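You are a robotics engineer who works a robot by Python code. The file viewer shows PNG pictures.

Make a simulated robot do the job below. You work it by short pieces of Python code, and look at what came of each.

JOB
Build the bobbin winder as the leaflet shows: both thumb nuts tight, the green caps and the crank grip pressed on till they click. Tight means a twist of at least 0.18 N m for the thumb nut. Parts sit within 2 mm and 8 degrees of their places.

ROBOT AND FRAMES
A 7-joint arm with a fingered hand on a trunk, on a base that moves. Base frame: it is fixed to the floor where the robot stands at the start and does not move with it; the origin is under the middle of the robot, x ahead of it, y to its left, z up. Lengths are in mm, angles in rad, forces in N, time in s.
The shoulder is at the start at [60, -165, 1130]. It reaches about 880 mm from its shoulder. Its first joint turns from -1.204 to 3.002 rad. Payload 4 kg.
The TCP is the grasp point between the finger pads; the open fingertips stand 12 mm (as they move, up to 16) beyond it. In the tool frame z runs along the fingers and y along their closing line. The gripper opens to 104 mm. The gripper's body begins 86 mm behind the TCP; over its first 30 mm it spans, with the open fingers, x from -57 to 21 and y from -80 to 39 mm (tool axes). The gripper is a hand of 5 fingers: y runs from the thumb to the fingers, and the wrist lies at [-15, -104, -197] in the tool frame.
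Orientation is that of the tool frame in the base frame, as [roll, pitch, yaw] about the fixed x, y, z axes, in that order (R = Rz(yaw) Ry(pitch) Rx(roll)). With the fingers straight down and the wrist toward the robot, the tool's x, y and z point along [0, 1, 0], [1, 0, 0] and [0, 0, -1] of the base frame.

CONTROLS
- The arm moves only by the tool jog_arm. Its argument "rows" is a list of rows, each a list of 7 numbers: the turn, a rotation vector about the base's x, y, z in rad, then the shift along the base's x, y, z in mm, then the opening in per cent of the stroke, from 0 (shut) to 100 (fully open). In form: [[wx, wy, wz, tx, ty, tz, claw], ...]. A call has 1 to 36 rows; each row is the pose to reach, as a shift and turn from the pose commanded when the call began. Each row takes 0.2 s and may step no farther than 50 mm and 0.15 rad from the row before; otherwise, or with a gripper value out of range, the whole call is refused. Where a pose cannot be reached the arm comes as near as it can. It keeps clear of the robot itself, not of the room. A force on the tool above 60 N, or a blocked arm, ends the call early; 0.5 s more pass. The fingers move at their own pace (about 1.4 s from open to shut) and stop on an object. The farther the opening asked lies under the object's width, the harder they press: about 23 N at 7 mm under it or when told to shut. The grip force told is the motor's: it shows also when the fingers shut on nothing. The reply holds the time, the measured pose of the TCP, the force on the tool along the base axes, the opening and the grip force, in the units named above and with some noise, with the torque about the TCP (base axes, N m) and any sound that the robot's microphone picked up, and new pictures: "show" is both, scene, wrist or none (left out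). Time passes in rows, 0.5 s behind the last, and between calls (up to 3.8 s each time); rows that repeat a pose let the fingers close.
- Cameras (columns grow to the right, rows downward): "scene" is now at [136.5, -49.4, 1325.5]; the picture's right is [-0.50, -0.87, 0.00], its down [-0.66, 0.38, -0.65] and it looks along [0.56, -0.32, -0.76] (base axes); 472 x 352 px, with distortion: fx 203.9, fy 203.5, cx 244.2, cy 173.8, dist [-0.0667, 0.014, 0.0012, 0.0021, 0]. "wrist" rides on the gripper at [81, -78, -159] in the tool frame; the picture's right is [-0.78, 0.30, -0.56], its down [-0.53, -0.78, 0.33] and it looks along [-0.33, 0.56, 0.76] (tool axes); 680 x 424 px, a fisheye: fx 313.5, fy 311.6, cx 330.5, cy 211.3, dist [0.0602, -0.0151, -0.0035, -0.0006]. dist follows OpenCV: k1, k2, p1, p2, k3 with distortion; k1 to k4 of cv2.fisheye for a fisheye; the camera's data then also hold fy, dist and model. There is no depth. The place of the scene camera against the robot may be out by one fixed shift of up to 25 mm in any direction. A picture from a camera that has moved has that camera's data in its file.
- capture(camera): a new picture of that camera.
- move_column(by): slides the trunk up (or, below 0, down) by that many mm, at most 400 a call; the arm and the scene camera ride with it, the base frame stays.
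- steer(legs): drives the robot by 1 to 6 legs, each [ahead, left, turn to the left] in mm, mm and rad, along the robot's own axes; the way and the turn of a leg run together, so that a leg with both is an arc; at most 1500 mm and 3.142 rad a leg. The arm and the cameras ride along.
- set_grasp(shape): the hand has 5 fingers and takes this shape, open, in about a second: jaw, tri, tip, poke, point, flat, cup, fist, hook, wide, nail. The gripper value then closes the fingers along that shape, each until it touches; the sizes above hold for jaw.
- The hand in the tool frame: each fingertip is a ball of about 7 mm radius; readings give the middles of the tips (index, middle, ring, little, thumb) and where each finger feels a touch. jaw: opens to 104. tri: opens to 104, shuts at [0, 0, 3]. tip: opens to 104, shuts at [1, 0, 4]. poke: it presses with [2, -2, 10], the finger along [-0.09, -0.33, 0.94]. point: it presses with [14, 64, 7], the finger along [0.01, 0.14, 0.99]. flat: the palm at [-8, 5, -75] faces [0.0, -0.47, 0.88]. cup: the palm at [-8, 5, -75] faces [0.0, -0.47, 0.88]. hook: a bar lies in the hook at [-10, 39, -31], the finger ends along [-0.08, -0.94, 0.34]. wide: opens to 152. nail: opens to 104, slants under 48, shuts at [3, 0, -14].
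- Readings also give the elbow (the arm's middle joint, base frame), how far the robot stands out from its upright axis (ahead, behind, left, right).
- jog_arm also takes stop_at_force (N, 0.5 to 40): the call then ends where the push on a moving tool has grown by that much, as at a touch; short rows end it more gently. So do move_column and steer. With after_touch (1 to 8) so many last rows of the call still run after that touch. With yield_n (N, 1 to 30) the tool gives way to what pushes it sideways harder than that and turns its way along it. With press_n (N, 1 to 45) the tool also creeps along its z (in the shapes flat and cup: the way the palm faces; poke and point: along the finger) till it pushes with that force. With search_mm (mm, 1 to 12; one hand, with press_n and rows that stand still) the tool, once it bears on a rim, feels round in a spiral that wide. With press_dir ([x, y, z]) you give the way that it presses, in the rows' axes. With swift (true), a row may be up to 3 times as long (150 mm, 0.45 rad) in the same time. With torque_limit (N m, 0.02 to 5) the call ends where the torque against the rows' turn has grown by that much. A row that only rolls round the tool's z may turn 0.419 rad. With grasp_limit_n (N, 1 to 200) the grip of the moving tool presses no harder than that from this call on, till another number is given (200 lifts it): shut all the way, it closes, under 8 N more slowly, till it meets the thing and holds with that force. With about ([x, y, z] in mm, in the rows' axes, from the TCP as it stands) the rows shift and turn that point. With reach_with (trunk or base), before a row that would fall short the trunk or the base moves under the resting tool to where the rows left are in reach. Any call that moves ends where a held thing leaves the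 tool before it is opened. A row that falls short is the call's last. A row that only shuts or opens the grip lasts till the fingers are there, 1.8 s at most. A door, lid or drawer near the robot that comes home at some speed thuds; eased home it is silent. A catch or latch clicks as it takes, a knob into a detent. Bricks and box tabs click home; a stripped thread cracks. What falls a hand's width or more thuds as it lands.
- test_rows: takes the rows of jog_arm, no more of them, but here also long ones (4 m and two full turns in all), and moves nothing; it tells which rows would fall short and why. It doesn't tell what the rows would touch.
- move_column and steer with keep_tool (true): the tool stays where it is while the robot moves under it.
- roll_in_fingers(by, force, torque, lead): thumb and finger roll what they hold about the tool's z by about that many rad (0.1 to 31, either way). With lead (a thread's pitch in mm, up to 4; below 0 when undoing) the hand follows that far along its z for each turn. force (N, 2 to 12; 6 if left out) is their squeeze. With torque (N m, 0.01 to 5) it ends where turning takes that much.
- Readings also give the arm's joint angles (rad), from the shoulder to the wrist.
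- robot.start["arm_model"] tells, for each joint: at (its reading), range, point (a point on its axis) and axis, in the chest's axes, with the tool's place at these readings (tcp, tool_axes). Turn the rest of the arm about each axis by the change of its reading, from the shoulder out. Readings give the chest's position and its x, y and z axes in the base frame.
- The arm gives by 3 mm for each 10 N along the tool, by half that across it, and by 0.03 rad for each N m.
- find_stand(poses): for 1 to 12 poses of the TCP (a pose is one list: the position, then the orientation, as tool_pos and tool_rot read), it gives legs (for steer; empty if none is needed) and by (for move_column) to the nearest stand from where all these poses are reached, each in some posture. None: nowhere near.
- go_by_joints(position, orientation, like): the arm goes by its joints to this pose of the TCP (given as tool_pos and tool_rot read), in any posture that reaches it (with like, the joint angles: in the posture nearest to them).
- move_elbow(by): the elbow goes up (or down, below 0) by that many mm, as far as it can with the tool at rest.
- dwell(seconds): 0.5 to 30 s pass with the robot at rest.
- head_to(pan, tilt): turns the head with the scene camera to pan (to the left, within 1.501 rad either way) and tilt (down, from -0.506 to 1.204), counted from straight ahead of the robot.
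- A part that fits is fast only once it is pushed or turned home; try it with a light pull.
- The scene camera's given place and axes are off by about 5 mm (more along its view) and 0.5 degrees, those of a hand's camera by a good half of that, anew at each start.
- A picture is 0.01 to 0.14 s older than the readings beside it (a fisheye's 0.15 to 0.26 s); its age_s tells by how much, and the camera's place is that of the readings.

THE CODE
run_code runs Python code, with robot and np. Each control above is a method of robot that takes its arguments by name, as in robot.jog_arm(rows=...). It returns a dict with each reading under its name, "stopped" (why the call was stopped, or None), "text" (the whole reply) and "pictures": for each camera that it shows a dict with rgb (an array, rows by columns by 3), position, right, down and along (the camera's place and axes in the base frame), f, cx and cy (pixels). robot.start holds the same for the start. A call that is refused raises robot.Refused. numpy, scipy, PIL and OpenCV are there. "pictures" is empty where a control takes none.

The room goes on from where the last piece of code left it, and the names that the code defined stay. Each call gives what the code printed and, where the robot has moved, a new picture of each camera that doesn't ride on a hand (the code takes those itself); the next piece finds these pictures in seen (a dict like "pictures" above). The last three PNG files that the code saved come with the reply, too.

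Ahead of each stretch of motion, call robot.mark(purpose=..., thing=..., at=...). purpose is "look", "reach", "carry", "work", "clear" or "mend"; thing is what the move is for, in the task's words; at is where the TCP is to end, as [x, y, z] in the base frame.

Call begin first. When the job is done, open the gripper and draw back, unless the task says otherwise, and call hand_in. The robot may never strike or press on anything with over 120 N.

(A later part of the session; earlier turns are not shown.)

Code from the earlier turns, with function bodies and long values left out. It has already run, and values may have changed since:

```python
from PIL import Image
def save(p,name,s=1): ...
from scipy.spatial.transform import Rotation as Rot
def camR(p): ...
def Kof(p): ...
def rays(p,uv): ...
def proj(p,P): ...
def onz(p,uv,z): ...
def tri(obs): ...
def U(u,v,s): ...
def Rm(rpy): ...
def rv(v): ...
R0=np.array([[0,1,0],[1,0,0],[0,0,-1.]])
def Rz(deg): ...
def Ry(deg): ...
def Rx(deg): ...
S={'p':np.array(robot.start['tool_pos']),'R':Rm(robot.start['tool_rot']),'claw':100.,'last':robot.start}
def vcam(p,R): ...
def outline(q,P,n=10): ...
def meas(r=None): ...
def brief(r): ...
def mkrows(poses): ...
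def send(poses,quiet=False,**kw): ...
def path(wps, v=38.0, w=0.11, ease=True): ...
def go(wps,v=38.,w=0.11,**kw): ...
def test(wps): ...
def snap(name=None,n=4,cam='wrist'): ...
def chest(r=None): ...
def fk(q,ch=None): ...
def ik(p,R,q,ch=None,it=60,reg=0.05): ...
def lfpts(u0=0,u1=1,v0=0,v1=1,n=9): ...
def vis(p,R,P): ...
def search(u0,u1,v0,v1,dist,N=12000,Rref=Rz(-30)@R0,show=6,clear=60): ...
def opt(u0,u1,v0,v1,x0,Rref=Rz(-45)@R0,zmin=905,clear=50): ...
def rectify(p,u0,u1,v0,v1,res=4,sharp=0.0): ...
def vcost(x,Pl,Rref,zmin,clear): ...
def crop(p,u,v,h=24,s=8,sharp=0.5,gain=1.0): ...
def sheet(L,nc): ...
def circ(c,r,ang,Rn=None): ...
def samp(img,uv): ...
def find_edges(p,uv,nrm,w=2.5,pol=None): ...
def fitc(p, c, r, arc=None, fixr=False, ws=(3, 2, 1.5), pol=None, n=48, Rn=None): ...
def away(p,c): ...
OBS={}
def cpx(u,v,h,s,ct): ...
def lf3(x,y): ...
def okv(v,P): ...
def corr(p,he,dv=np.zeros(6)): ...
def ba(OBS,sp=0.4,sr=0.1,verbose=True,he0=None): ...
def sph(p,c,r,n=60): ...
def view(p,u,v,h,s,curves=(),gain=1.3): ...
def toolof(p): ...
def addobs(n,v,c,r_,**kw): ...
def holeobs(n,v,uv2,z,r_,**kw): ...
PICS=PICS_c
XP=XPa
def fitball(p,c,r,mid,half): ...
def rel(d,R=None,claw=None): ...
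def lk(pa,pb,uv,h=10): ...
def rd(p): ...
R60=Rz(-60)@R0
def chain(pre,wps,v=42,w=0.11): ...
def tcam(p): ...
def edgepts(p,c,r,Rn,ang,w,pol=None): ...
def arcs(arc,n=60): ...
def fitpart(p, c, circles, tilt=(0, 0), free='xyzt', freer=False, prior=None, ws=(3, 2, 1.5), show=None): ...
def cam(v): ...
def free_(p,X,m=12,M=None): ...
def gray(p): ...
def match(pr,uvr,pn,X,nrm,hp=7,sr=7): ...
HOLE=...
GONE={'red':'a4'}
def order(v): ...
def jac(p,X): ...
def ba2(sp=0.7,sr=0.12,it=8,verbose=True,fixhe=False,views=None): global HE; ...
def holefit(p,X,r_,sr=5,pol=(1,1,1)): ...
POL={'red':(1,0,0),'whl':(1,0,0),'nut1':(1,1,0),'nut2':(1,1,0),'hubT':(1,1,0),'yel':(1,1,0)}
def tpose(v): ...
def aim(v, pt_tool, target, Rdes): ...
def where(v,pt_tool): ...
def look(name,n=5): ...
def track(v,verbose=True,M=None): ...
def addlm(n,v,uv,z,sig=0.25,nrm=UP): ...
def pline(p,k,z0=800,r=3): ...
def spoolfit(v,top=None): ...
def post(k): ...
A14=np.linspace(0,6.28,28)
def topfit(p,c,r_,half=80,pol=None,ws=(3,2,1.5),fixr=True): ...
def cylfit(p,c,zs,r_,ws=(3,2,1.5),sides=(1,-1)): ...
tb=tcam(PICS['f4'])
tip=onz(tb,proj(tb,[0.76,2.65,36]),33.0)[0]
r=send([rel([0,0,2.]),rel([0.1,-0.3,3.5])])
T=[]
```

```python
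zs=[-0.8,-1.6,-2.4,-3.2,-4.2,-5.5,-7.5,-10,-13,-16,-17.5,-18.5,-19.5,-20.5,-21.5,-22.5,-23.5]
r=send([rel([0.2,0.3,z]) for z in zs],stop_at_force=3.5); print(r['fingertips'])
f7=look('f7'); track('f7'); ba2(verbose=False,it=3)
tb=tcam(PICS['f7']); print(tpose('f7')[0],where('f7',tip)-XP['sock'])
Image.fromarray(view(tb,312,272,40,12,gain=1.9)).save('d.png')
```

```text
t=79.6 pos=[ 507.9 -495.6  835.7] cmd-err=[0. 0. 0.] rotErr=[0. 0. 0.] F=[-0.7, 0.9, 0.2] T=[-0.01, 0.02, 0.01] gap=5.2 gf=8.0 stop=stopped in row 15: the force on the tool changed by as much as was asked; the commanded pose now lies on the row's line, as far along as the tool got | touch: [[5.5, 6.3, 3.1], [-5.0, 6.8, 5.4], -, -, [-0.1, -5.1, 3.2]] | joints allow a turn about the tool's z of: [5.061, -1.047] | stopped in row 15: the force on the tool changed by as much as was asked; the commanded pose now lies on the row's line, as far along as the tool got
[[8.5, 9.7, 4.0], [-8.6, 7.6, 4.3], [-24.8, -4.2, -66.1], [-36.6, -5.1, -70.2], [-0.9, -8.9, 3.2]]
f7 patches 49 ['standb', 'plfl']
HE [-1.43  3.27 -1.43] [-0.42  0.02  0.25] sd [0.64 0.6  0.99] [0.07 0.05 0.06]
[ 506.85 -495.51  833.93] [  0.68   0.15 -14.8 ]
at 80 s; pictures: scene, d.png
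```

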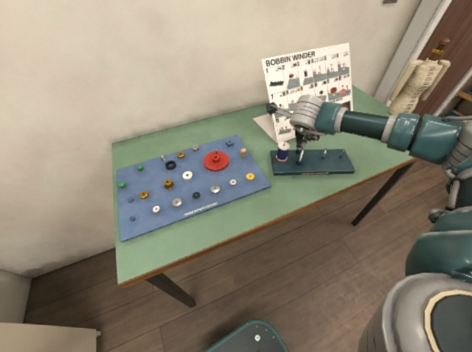

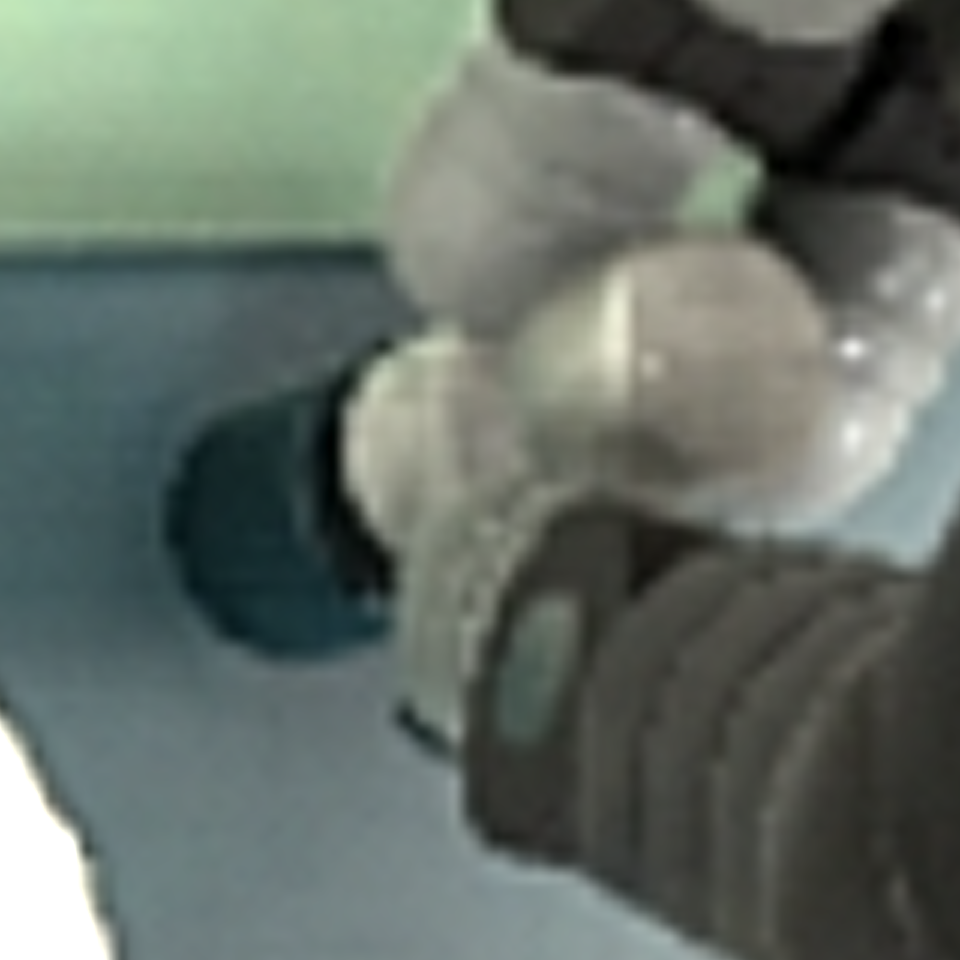

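```python
a=rectify(cam('LA'),0.02,0.2,0.33,0.5,14,0.6); b=rectify(cam('LB'),0.66,0.84,0.61,0.78,14,0.6)
Image.fromarray(np.vstack([a,b[:, :a.shape[1]]])).save('c.png'); print(a.shape)
p=cam('f7'); K=XP['sock']; cv=[(proj(p,circ([K[0],K[1],z],r_,A14)),col) for z,r_,col in ((800.5,7.6,'red'),(K[2],7.6,'red'),(818.4,7,'yellow'),(845.4,5,'yellow'))]
Image.fromarray(view(p,312,272,32,14,cv,gain=2.2)).save('d.png')
```

```text
(719, 1046, 3)
at 80 s; pictures: c.png, d.png
```

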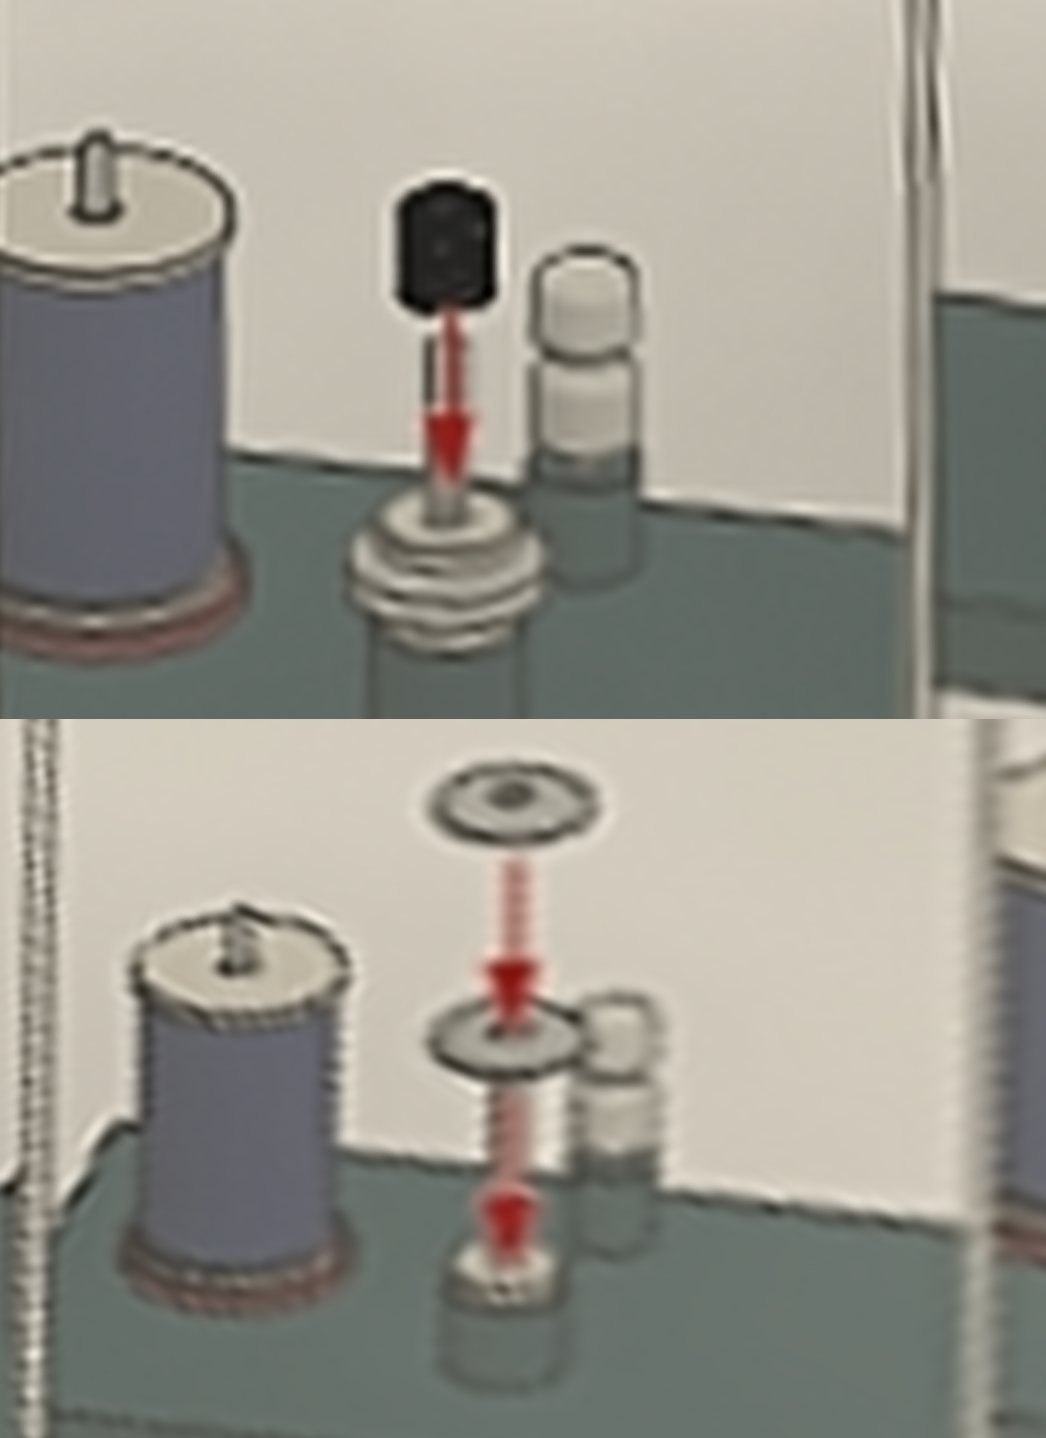

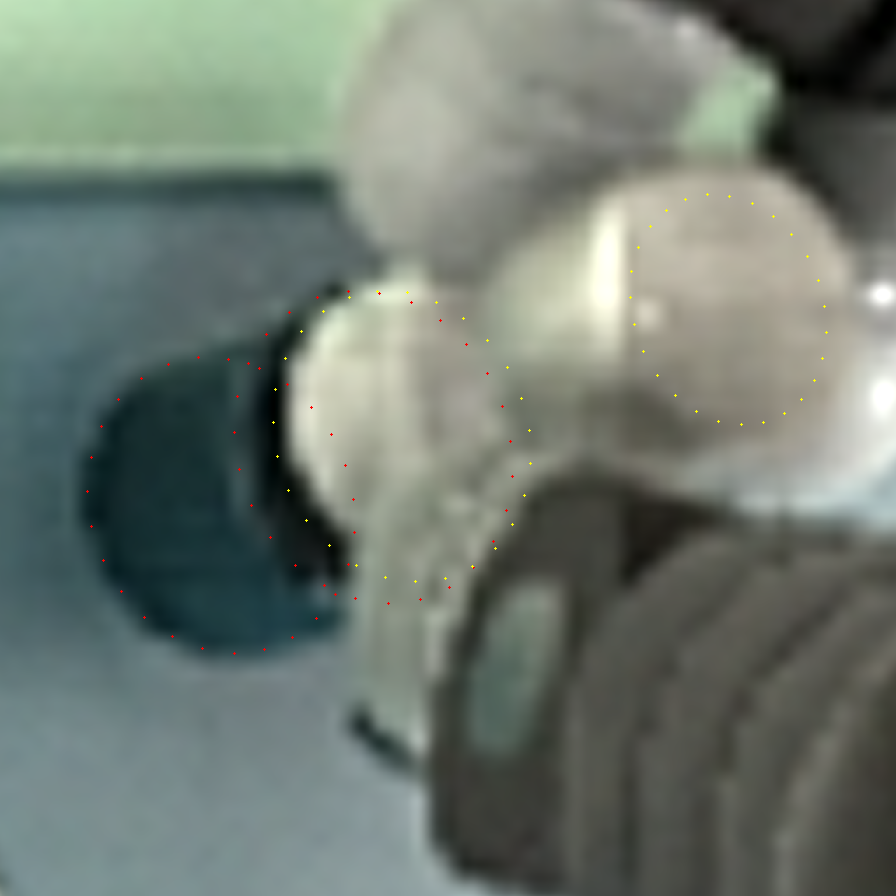

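```python
t,R=tpose('a3'); print('red in a3',R.T@(XP['red']-t))
robot.mark(purpose='clear',thing='white thread guide',at=[507,-495,880])
r=send([rel([0,0,0],claw=28.)],quiet=True)
# resync my idea of the commanded pose with what the pictures show
S['p']=tpose('f7')[0].copy(); S['R']=tpose('f7')[1].copy()
W=XP['w2'].copy(); print(W)
robot.mark(purpose='reach',thing='small white washer',at=[W[0],W[1],801])
r=go([rel([0,0,30]),([508,-480,897],R60,32),([506,-400,900],R60,34),([W[0],W[1]-18,850],R60,34),([W[0],W[1],822],R60,34)],v=40)
g1=look('g1'); track('g1'); ba2(verbose=False,it=3); save(cam('g1'),'w.png',2)
t,R=tpose('g1'); p=cam('g1'); c,rr,e=holefit(p,XP['w2'],3.3); print(c,rr,e,R.T@(c-t),t,np.degrees(Rot.from_matrix(R@R60.T).as_rotvec()))
```

```text
red in a3 [-0.91  0.99  2.72]
[ 508.5  -231.25  802.77]
t=83.7 pos=[ 507.5 -229.4  823.3] cmd-err=[-1.    1.85  1.3 ] rotErr=[-0.36 -0.14 -0.38] F=[-0.4, 0.5, -0.2] T=[-0.02, 0.01, 0.0] gap=36.3 gf=0.1 stop=None | joints allow a turn about the tool's z of: [4.363, -1.571]
g1 patches 38 ['blk', 'd2', 'big', 'nut2', 'bob', 'whl', 'matfr']
HE [-1.39  3.45 -1.45] [-0.41  0.04  0.27] sd [0.62 0.57 0.98] [0.07 0.05 0.06]
[ 508.55 -230.59  802.51] 3.250342447973863 0.11952843480806527 [ 0.74  1.3  21.69] [ 507.22 -229.68  824.19] [-0.37 -0.12 -0.39]
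at 84 s; pictures: scene, w.png
```

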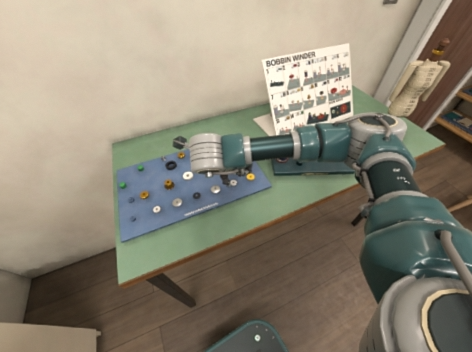

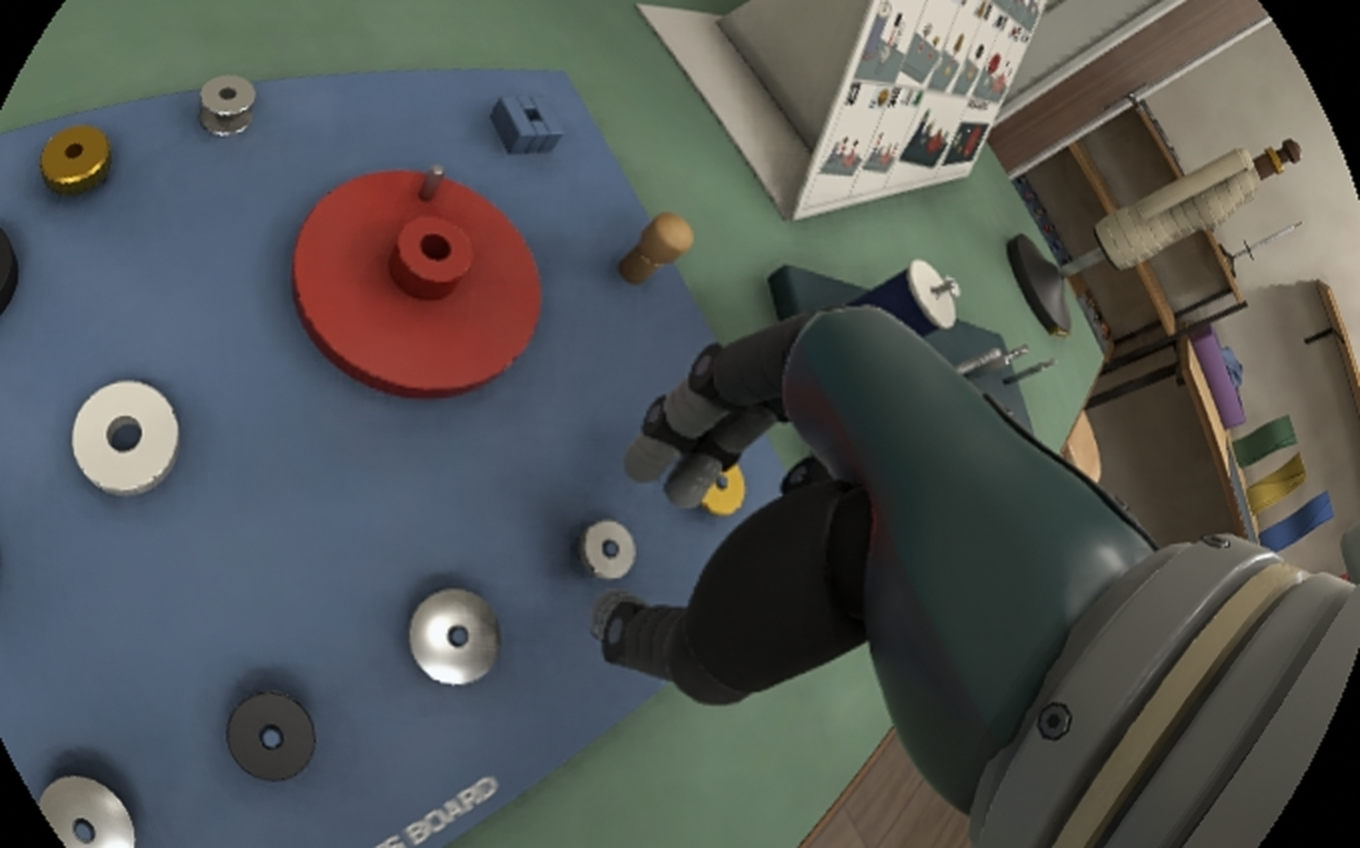

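```python
def addhole(n,v,**kw):
    p=cam(v); c,rr,e=holefit(p,XP[n],HOLE[n],pol=POL.get(n,(1,1,1)),**kw)
    ok=e<0.22 and abs(rr-HOLE[n])<0.6
    if ok: OBS.setdefault(n,{})[v]=proj(p,c)[0]
    print('hole',n,v,c,round(rr,2),round(e,2),ok); return ok
def intool(v,X): t,R=tpose(v); return R.T@(np.array(X)-t)
addhole('w2','g1'); addhole('d1','g1'); addhole('yel','g1'); ba2(verbose=False,it=4)
for n in ('red','w1','d1','blk','d2','w2','yel','big','nut1','nut2','bob','hubT','whl','matfl','matnl','matfr','matnr'): print(n,XP[n],len(OBS[n]))
pc,Rc=aim('g1',[0,1.2,-0.3],XP['w2'],R60)
L=path([(pc+[0,0,6],Rc,32),(pc,Rc,31)],v=5,ease=True)
r=send(L,stop_at_force=2.5); print(r['fingertips'])
g2=look('g2'); track('g2'); addhole('w2','g2'); ba2(verbose=False,it=3); print(intool('g2',XP['w2']),XP['w2'],tpose('g2')[0])
Image.fromarray(view(cam('g2'),318,272,40,10,gain=1.5)).save('d.png')
```

```text
hole w2 g1 [ 508.55 -230.59  802.51] 3.25 0.12 True
hole d1 g1 [528.02 -51.59 800.48] 3.29 0.1 True
hole yel g1 [ 501.74 -290.66  801.23] 2.98 0.17 True
HE [-1.42  3.42 -1.4 ] [-0.41  0.03  0.26] sd [0.61 0.57 0.98] [0.07 0.05 0.06]
red [542.55  77.65 802.18] 4
w1 [534.81   7.97 801.41] 2
d1 [528.14 -51.87 801.19] 2
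blk [ 521.49 -111.63  800.57] 3
d2 [ 515.01 -171.51  800.83] 3
w2 [ 508.48 -231.06  801.63] 3
yel [ 501.91 -290.85  800.86] 8
big [ 613.56 -116.7   796.88] 5
nut1 [605.15  28.43 803.83] 4
nut2 [ 713.37 -128.72  803.53] 5
bob [ 721.27 -188.62  802.47] 7
hubT [607.42 -50.81 808.35] 1
whl [ 624.52 -227.21  814.52] 4
matfl [770.51  90.77 789.03] 8
matnl [492.8  122.09 787.04] 4
matfr [ 721.07 -365.53  787.36] 15
matnr [ 442.62 -334.39  788.87] 4
t=85.6 pos=[ 509.3 -231.3  800.8] cmd-err=[0. 0. 0.] rotErr=[0. 0. 0.] F=[-0.4, 0.0, 0.8] T=[0.01, 0.01, -0.01] gap=33.2 gf=0.0 stop=stopped in row 6: the force on the tool changed by as much as was asked; the commanded pose now lies on the row's line, as far along as the tool got | touch: [-, [-12.6, 21.4, 12.2], -, -, [3.3, -26.8, 11.5]] | joints allow a turn about the tool's z of: [4.363, -1.571] | stopped in row 6: the force on the tool changed by as much as was asked; the commanded pose now lies on the row's line, as far along as the tool got
[[9.1, 23.3, 3.9], [-8.4, 22.7, 3.6], [-25.1, -7.4, -54.7], [-36.9, -8.2, -62.0], [-0.2, -23.8, 3.1]]
g2 patches 30 ['blk', 'd2', 'big', 'nut2', 'bob', 'whl', 'matfr']
hole w2 g2 [ 508.95 -231.57  801.63] 3.4 0.19 True
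HE [-1.56  3.48 -1.46] [-0.42  0.03  0.27] sd [0.59 0.55 0.97] [0.07 0.05 0.06]
[-0.23  0.16 -1.48] [ 508.44 -231.17  801.76] [ 508.56 -230.92  800.28]
at 86 s; pictures: scene, d.png
```

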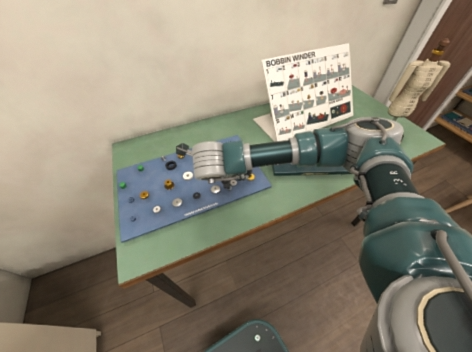

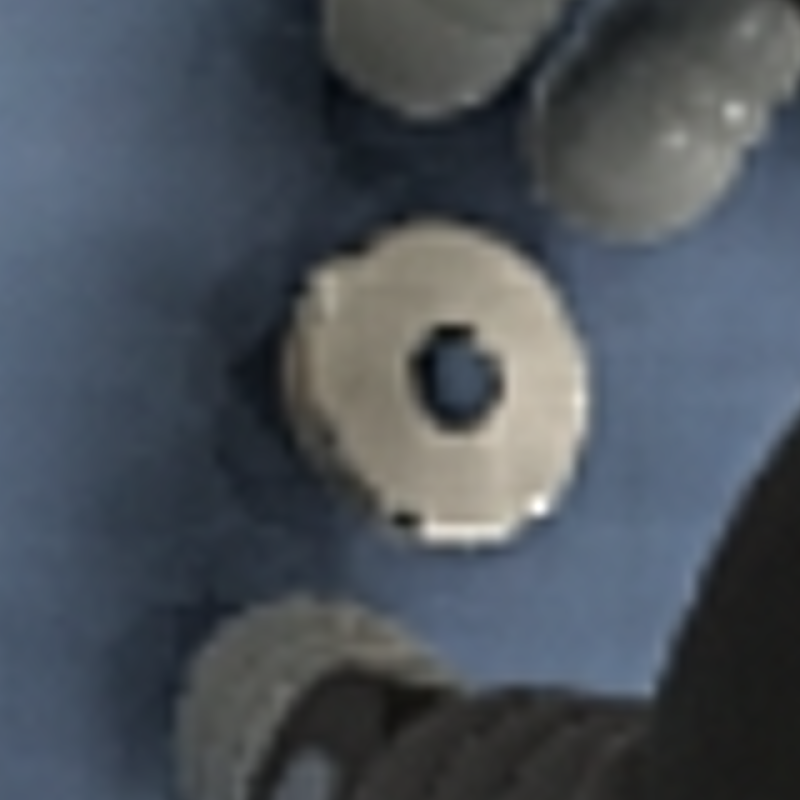

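```python
d=R60@np.array([-0.2,-0.8,0])
r=send([rel(d+[0,0,2.6],claw=30.),rel(d+[0,0,2.6],claw=26.),rel(d+[0,0,2.6],claw=5.)],grasp_limit_n=4); print(r['fingertips'])
g3=look('g3'); GONE['w2']='g3'; track('g3'); ba2(verbose=False,it=3); pt=intool('g3',XP['w2']); print(pt,tpose('g3')[0])
tb=tcam(PICS['g3']); c,rr,e=holefit(tb,pt,3.3); print(c,rr,e)
Image.fromarray(view(cam('g3'),318,272,40,10,gain=1.5)).save('d.png')
```

```text
t=87.4 pos=[ 507.4 -230.2  803. ] cmd-err=[-1.33  0.51 -0.4 ] rotErr=[0. 0. 0.] F=[-1.1, -0.7, 0.5] T=[-0.04, 0.05, 0.04] gap=11.3 gf=3.9 stop=None | mean force: [0.19, 0.11, 0.09] | touch: [[4.8, 9.1, 3.8], [-6.5, 10.7, 4.8], -, -, [-1.4, -8.3, 2.5]] | joints allow a turn about the tool's z of: [4.363, -1.571]
[[8.0, 12.7, 3.9], [-8.0, 14.9, 3.6], [-24.3, -6.4, -60.3], [-35.9, -6.7, -65.9], [0.2, -14.1, 3.0]]
g3 patches 30 ['blk', 'd2', 'big', 'nut2', 'bob', 'whl', 'matfr']
HE [-1.53  3.44 -1.5 ] [-0.42  0.03  0.27] sd [0.58 0.54 0.97] [0.07 0.05 0.05]
[-0.04  1.5   0.93] [ 507.66 -229.82  802.75]
[-0.42  1.83  0.93] 3.1295738241491113 0.16447306614211776
at 87 s; pictures: scene, d.png
```

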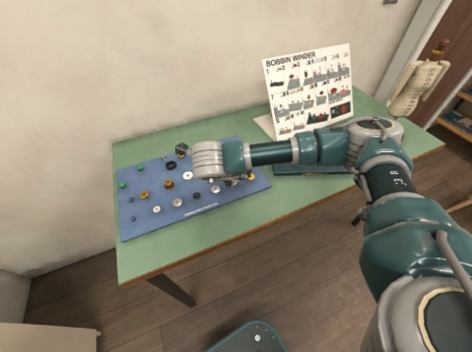

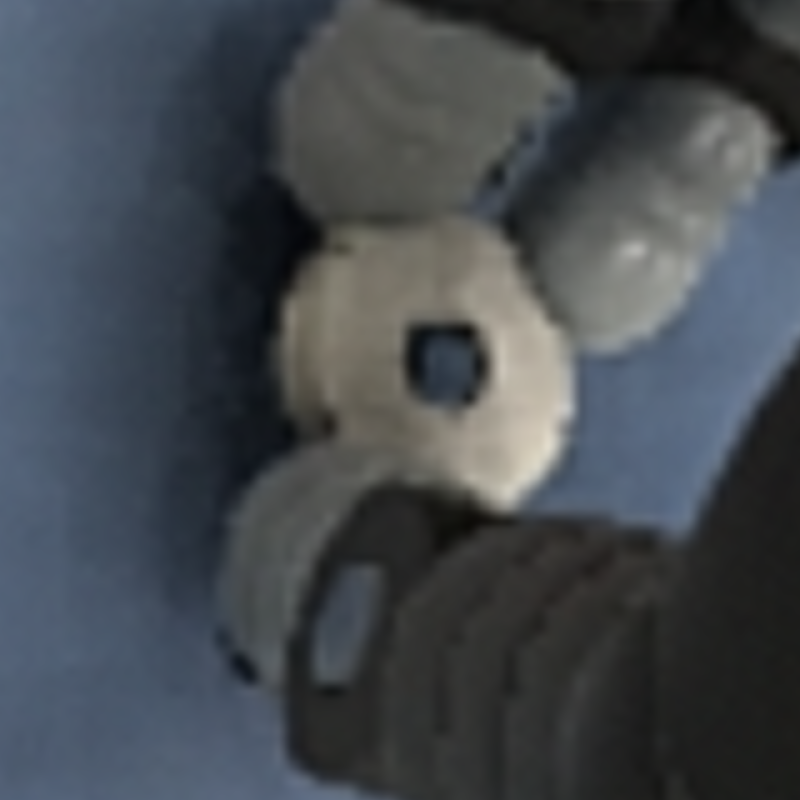

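```python
R80=Rz(-80)@R0
robot.mark(purpose='carry',thing='small white washer onto the tension stud',at=[467,-467,822])
OFF=np.array([0.5,0.3,0.3]); ROFF=rv(np.radians([0.2,0.05,0.25]))
def carry_to(k,hb,Rd,gap=7,zmid=897,lift=(2,6,13,24),v=42):
    P0=S['p'].copy(); tgt=post(k)+[0,0,gap]-Rd@hb+OFF
    zm=max(zmid,tgt[2]+14); dirn=tgt-P0; dirn[2]=0; L=np.linalg.norm(dirn); dirn/=L
    Rmid=rv(0.5*Rot.from_matrix(Rd@S['R'].T).as_rotvec())@S['R']
    a=P0+dirn*min(30,L*.15); a[2]=P0[2]+0.62*(zm-P0[2]); b=P0+dirn*L*0.55; b[2]=zm+3; c_=tgt-dirn*14; c_[2]=zm-4
    poses=chain([rel([0,0,z]) for z in lift],[(a,None,None),(b,Rmid,None),(c_,ROFF@Rd,None),(tgt,ROFF@Rd,None)],v=v)
    return send(poses)
hb=np.array([-0.3,1.7,4.9])
r=carry_to(2,hb,R80); print(r['fingertips'])
h1=look('h1'); track('h1'); ba2(verbose=False,it=3); save(cam('h1'),'w.png',2)
tb=tcam(PICS['h1']); c,rr,e=holefit(tb,[-0.3,1.7,0.9],3.3); print(c,rr,e)
x,e,cv=fitpart(tb,c,[(0,10,[(-20,20),(70,110),(160,215)],None)],free='xy',ws=(2,1.5)); print(x,e)
print(where('h1',hb)-post(2))
def pline(p,k,z0=800,r=3):
    x,y,z=post(k); return [(proj(p,circ([x,y,z0],r,np.linspace(0,6.28,14))),'red'),(proj(p,np.linspace([x,y,z0],[x,y,z],15)),'yellow')]
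Image.fromarray(view(tb,305,278,45,10,cv+pline(cam('h1'),2,815,10.3),gain=1.6)).save('d.png')
```

```text
t=90.3 pos=[ 465.6 -464.8  871.1] cmd-err=[-2.03  0.31 -1.74] rotErr=[ 0.26 -0.14 -0.05] F=[-0.8, 0.4, 0.3] T=[-0.01, -0.03, -0.02] gap=10.5 gf=4.1 stop=None | touch: [[5.1, 9.3, 3.3], [-5.4, 9.8, 4.4], -, -, [-1.4, -7.6, 3.7]] | joints allow a turn about the tool's z of: [4.712, -1.396]
[[9.1, 12.9, 4.0], [-8.0, 14.9, 3.6], [-25.5, -6.1, -62.2], [-36.3, -6.2, -68.7], [0.2, -14.1, 3.0]]
h1 patches 30 ['standb', 'plfl', 'plnl']
HE [-1.29  3.45 -1.44] [-0.42  0.04  0.26] sd [0.56 0.52 0.97] [0.06 0.05 0.05]
[0.49 1.8  0.9 ] 3.23914937909911 0.08691777766366762
[ 0.63  1.34  0.9   0.    0.   10.  ] 0.26792999628908487
[-1.46  0.05  6.19]
at 90 s; pictures: scene, w.png, d.png
```

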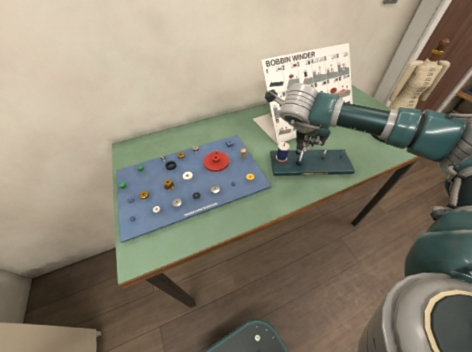

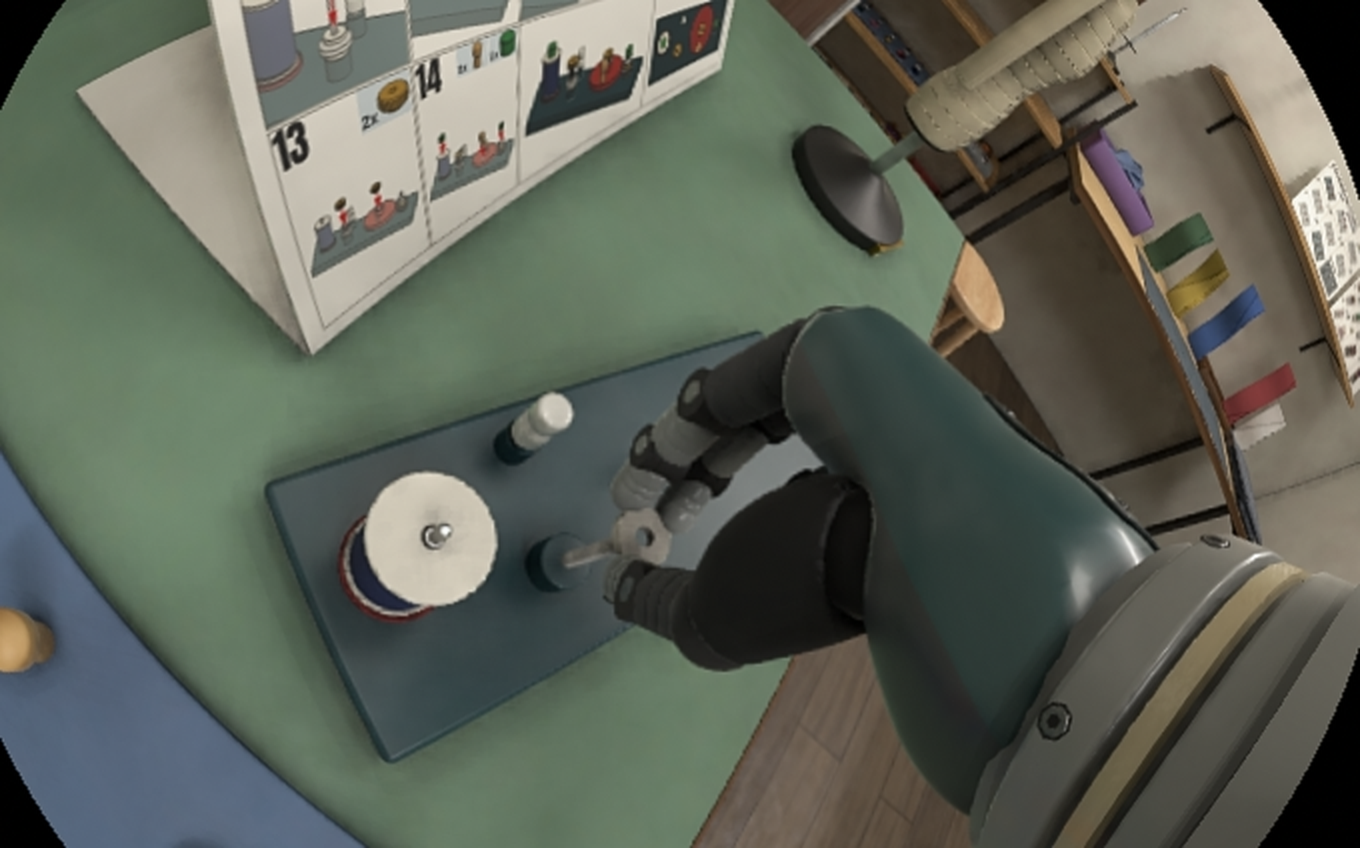

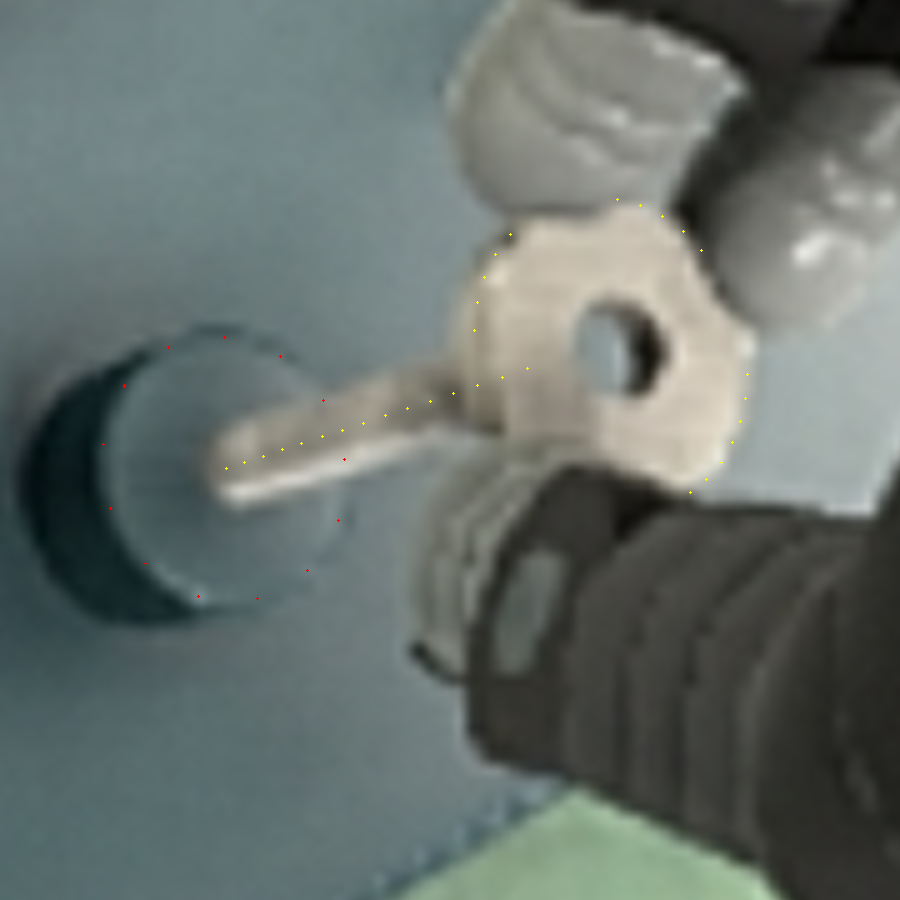

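```python
addlm('guideS','h1',U(555,411,2),846.5,0.25); addlm('pin1','h1',U(441,533,2),869,0.25); addlm('plfr','h1',U(762,331,2),800,0.4)
def bossobs(v):
    p=cam(v); B=XP['boss']; c,rr,e=fitc(p,B,10.3,arc=[(away(p,B)+180,75)],ws=(2,1.5,1),fixr=True,pol=(-1,-1,-1)); print('boss',c-B,e)
    if e<0.2 and np.linalg.norm(c-B)<1.5: OBS['boss'][v]=proj(p,c)[0]
bossobs('h1'); track('f1'); ba2(verbose=False,it=3,fixhe=True)
def solve(v):
    track(v); ba2(verbose=False,it=3,fixhe=True)
tb=tcam(PICS['h1']); c,rr,e=holefit(tb,[0.5,1.7,0.9],3.3); hb=c+[0,0,4]; e=where('h1',hb)-post(2); print(hb,e,post(2),XP['boss'])
r=send([rel([-e[0],-e[1],-(e[2]-1.7)*0.6]),rel([-e[0],-e[1],-(e[2]-1.7)])])
h2=look('h2'); solve('h2'); bossobs('h2'); ba2(verbose=False,it=2,fixhe=True)
tb=tcam(PICS['h2']); c,rr,e=holefit(tb,c,3.3); print(c,rr,e); print(where('h2',hb)-post(2))
Image.fromarray(view(tb,305,278,45,10,pline(cam('h2'),2,815,10.3),gain=1.6)).save('d.png')
```

```text
boss [0.11 0.22 0.  ] 0.17423442674715967
f1 patches 0 ['sock']
HE [-1.29  3.45 -1.44] [-0.42  0.04  0.26] sd [0. 0. 0.] [0. 0. 0.]
[0.49 1.78 4.9 ] [-0.67  0.1   6.23] [ 467.3  -467.03  860.58] [ 467.08 -466.87  814.74]
t=91.1 pos=[ 469.1 -465.3  868.8] cmd-err=[ 0.8  -0.1   0.49] rotErr=[ 0.07 -0.06 -0.05] F=[0.6, -0.5, 0.7] T=[0.01, -0.01, -0.01] gap=10.5 gf=4.1 stop=None | touch: [[6.9, 8.6, 3.4], [-6.6, 10.1, 3.6], -, -, [-0.9, -7.8, 2.8]] | joints allow a turn about the tool's z of: [4.712, -1.396]
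h2 patches 30 ['standb', 'plfl', 'plnl', 'guideS', 'pin1']
HE [-1.29  3.45 -1.44] [-0.42  0.04  0.26] sd [0. 0. 0.] [0. 0. 0.]
boss [0.18 0.01 0.  ] 0.11625885011579513
HE [-1.29  3.45 -1.44] [-0.42  0.04  0.26] sd [0. 0. 0.] [0. 0. 0.]
[0.54 1.75 0.9 ] 3.263584129204387 0.14468271259968474
[ 1.22 -0.24  3.47]
at 91 s; pictures: scene, d.png
```

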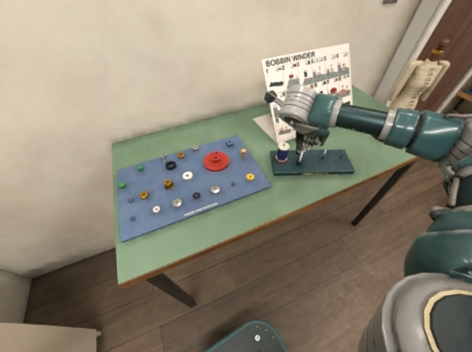

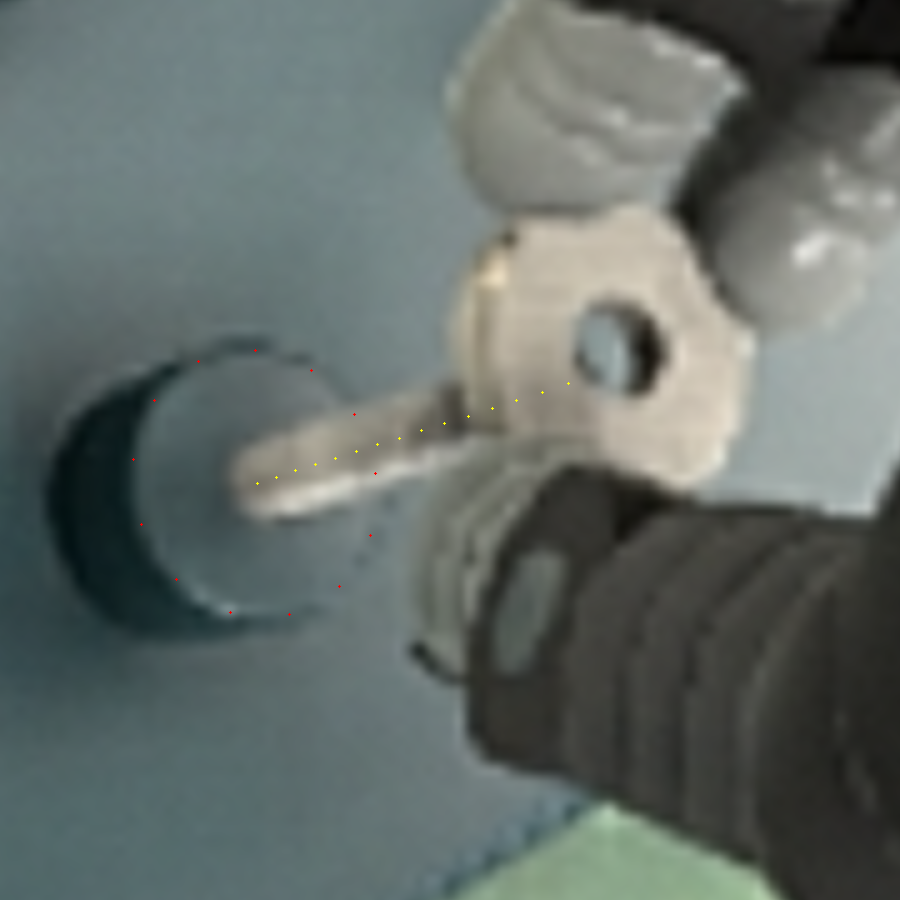

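```python
cnt={}
def chk(pre,k,hb):
    cnt[pre]=cnt.get(pre,10)+1; v=pre+str(cnt[pre]); look(v); track(v,verbose=False)
    import io,contextlib
    with contextlib.redirect_stdout(io.StringIO()):
        ba2(verbose=False,it=2,fixhe=True)
        if k==2 and 'boss' not in GONE: bossobs(v); ba2(verbose=False,it=2,fixhe=True)
    e=where(v,hb)-post(k); print(v,'part-post',e,'n',sum(v in o for o in OBS.values())); return v,e
r=send([rel([-1.1,0.2,-1.2]),rel([-1.1,0.2,-2.1])])
v,e=chk('h',2,hb)
```

```text
t=91.7 pos=[ 465.8 -465.2  865.9] cmd-err=[-1.4  -0.2  -0.31] rotErr=[ 0.07 -0.06 -0.05] F=[-0.6, -0.2, -0.2] T=[-0.02, 0.03, -0.01] gap=10.5 gf=3.8 stop=None | touch: [[5.9, 9.0, 3.7], [-5.5, 9.3, 3.5], -, -, [-1.0, -7.3, 3.4]] | joints allow a turn about the tool's z of: [4.712, -1.396]
h11 part-post [0.07 0.53 0.81] n 29
at 92 s; pictures: scene
```

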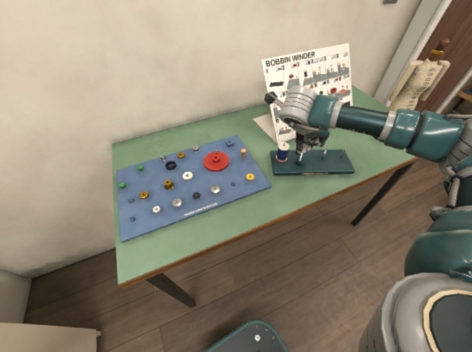

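```python
zs=[-0.7,-1.5,-2.4,-3.5,-5,-7,-10,-14,-19,-24,-29,-34,-38,-41,-43,-44.5]
r=send([rel([-0.05,-0.45,z]) for z in zs],stop_at_force=2.2); print(r['fingertips'])
v,e=chk('h',2,hb)
Image.fromarray(view(cam(v),318,275,45,10,gain=1.6)).save('d.png')
```

```text
t=95.3 pos=[ 466.4 -465.   825.5] cmd-err=[0. 0. 0.] rotErr=[0. 0. 0.] F=[0.5, -0.6, 1.2] T=[0.0, -0.01, -0.01] gap=11.1 gf=4.0 stop=stopped in row 16: the force on the tool changed by as much as was asked; the commanded pose now lies on the row's line, as far along as the tool got | touch: [[6.4, 8.2, 4.8], [-6.0, 9.7, 5.7], -, -, [-0.9, -6.7, 2.6]] | joints allow a turn about the tool's z of: [4.712, -1.396] | stopped in row 16: the force on the tool changed by as much as was asked; the commanded pose now lies on the row's line, as far along as the tool got
[[9.1, 12.9, 4.0], [-8.7, 12.9, 3.6], [-25.5, -6.1, -62.2], [-36.3, -6.2, -68.7], [-1.1, -13.2, 2.9]]
h12 part-post [ -0.2   -0.13 -40.67] n 16
at 95 s; pictures: scene, d.png
```

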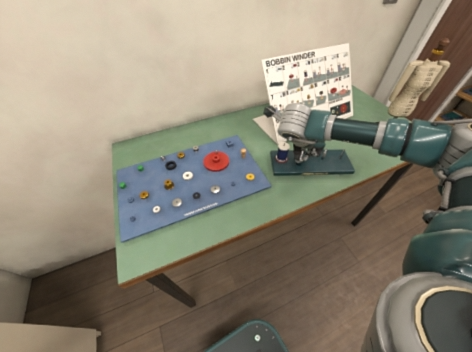

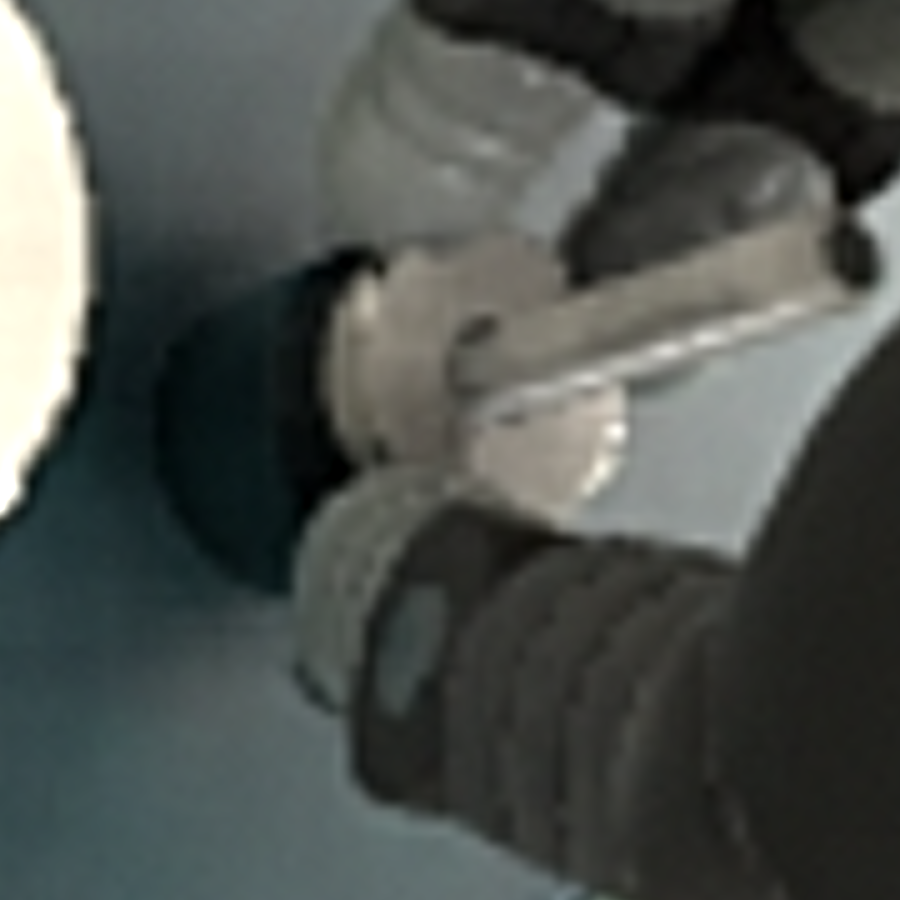

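```python
def resync(v): t,R=tpose(v); S['p']=t.copy(); S['R']=R.copy()
def leave_to(v,thing,X,Rd,claw,open_to,up,zmid=897,hover=21,vv=42,nxt=''):
    robot.mark(purpose='clear',thing=thing,at=list(map(float,S['p']+[0,0,up])))
    send([rel([0,0,0],claw=open_to)],quiet=True); resync(v)
    robot.mark(purpose='reach',thing=nxt,at=[float(X[0]),float(X[1]),float(X[2])])
    P0=S['p'].copy(); tgt=np.array(X)+[0,0,hover]; dirn=tgt-P0; dirn[2]=0; L=np.linalg.norm(dirn); dirn/=L
    zm=max(zmid,P0[2]+up+8)
    a=P0+[0,0,up]; b=P0+dirn*25; b[2]=zm; c_=P0+dirn*min(L*0.45,130); c_[2]=zm; d_=tgt-dirn*16; d_[2]=tgt[2]+26
    Rmid=rv(0.45*Rot.from_matrix(Rd@S['R'].T).as_rotvec())@S['R']
    return go([(a,None,None),(b,None,None),(c_,Rmid,claw),(d_,Rd,claw),(tgt,Rd,claw)],v=vv)
r=leave_to(v,'small white washer',XP['d2'],R60,42.,25.,54,nxt='first steel tension disc')
look('i1'); track('i1'); addhole('d2','i1'); ba2(verbose=False,it=3,fixhe=True); save(cam('i1'),'w.png',2)
print(intool('i1',XP['d2']),XP['d2'])
def rimtri(n,r_,views,z,pol=None,far=False):
    ob=[]
    for v in views:
        p=cam(v); c0=np.array([XP[n][0],XP[n][1],z]); c,rr,e=fitc(p,c0,r_,pol=pol,arc=[(away(p,c0),110)] if far else None); ob.append((p,proj(p,c)[0])); print(v,c-c0,round(rr,2),round(e,2))
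    print(n,'rim',tri(ob),'hole',XP[n])
rimtri('d2',14,['m1','m2','g1','g2','i1'],798.3,pol=(-1,-1,-.5))
Image.fromarray(view(cam('i1'),302,275,25,16,gain=1.2)).save('d.png')
```

```text
t=99.4 pos=[ 515.3 -172.5  823. ] cmd-err=[ 0.29 -1.08  1.11] rotErr=[0.45 0.2  0.14] F=[0.3, 0.3, 0.6] T=[-0.03, -0.02, 0.0] gap=40.0 gf=0.1 stop=None | joints allow a turn about the tool's z of: [4.363, -1.745]
i1 patches 30 ['d1', 'blk', 'big', 'nut2', 'bob', 'hubT', 'whl', 'matfr']
hole d2 i1 [ 515.76 -170.45  800.89] 3.15 0.11 True
HE [-1.29  3.45 -1.44] [-0.42  0.04  0.26] sd [0. 0. 0.] [0. 0. 0.]
[ 0.4  -0.77 23.21] [ 515.05 -171.38  801.07]
m1 [-0.33 -0.74  0.  ] 14.12 0.1
m2 [-0.1  0.2  0. ] 14.12 0.07
g1 [-0.09 -0.25  0.  ] 14.12 0.13
g2 [-0.15 -0.26  0.  ] 14.14 0.17
i1 [-0.11 -0.48  0.  ] 14.13 0.13
d2 rim (array([ 515.02, -171.37,  799.35]), array([0.28, 0.06, 0.07, 0.05, 0.12])) hole [ 515.05 -171.38  801.07]
at 99 s; pictures: scene, w.png, d.png
```

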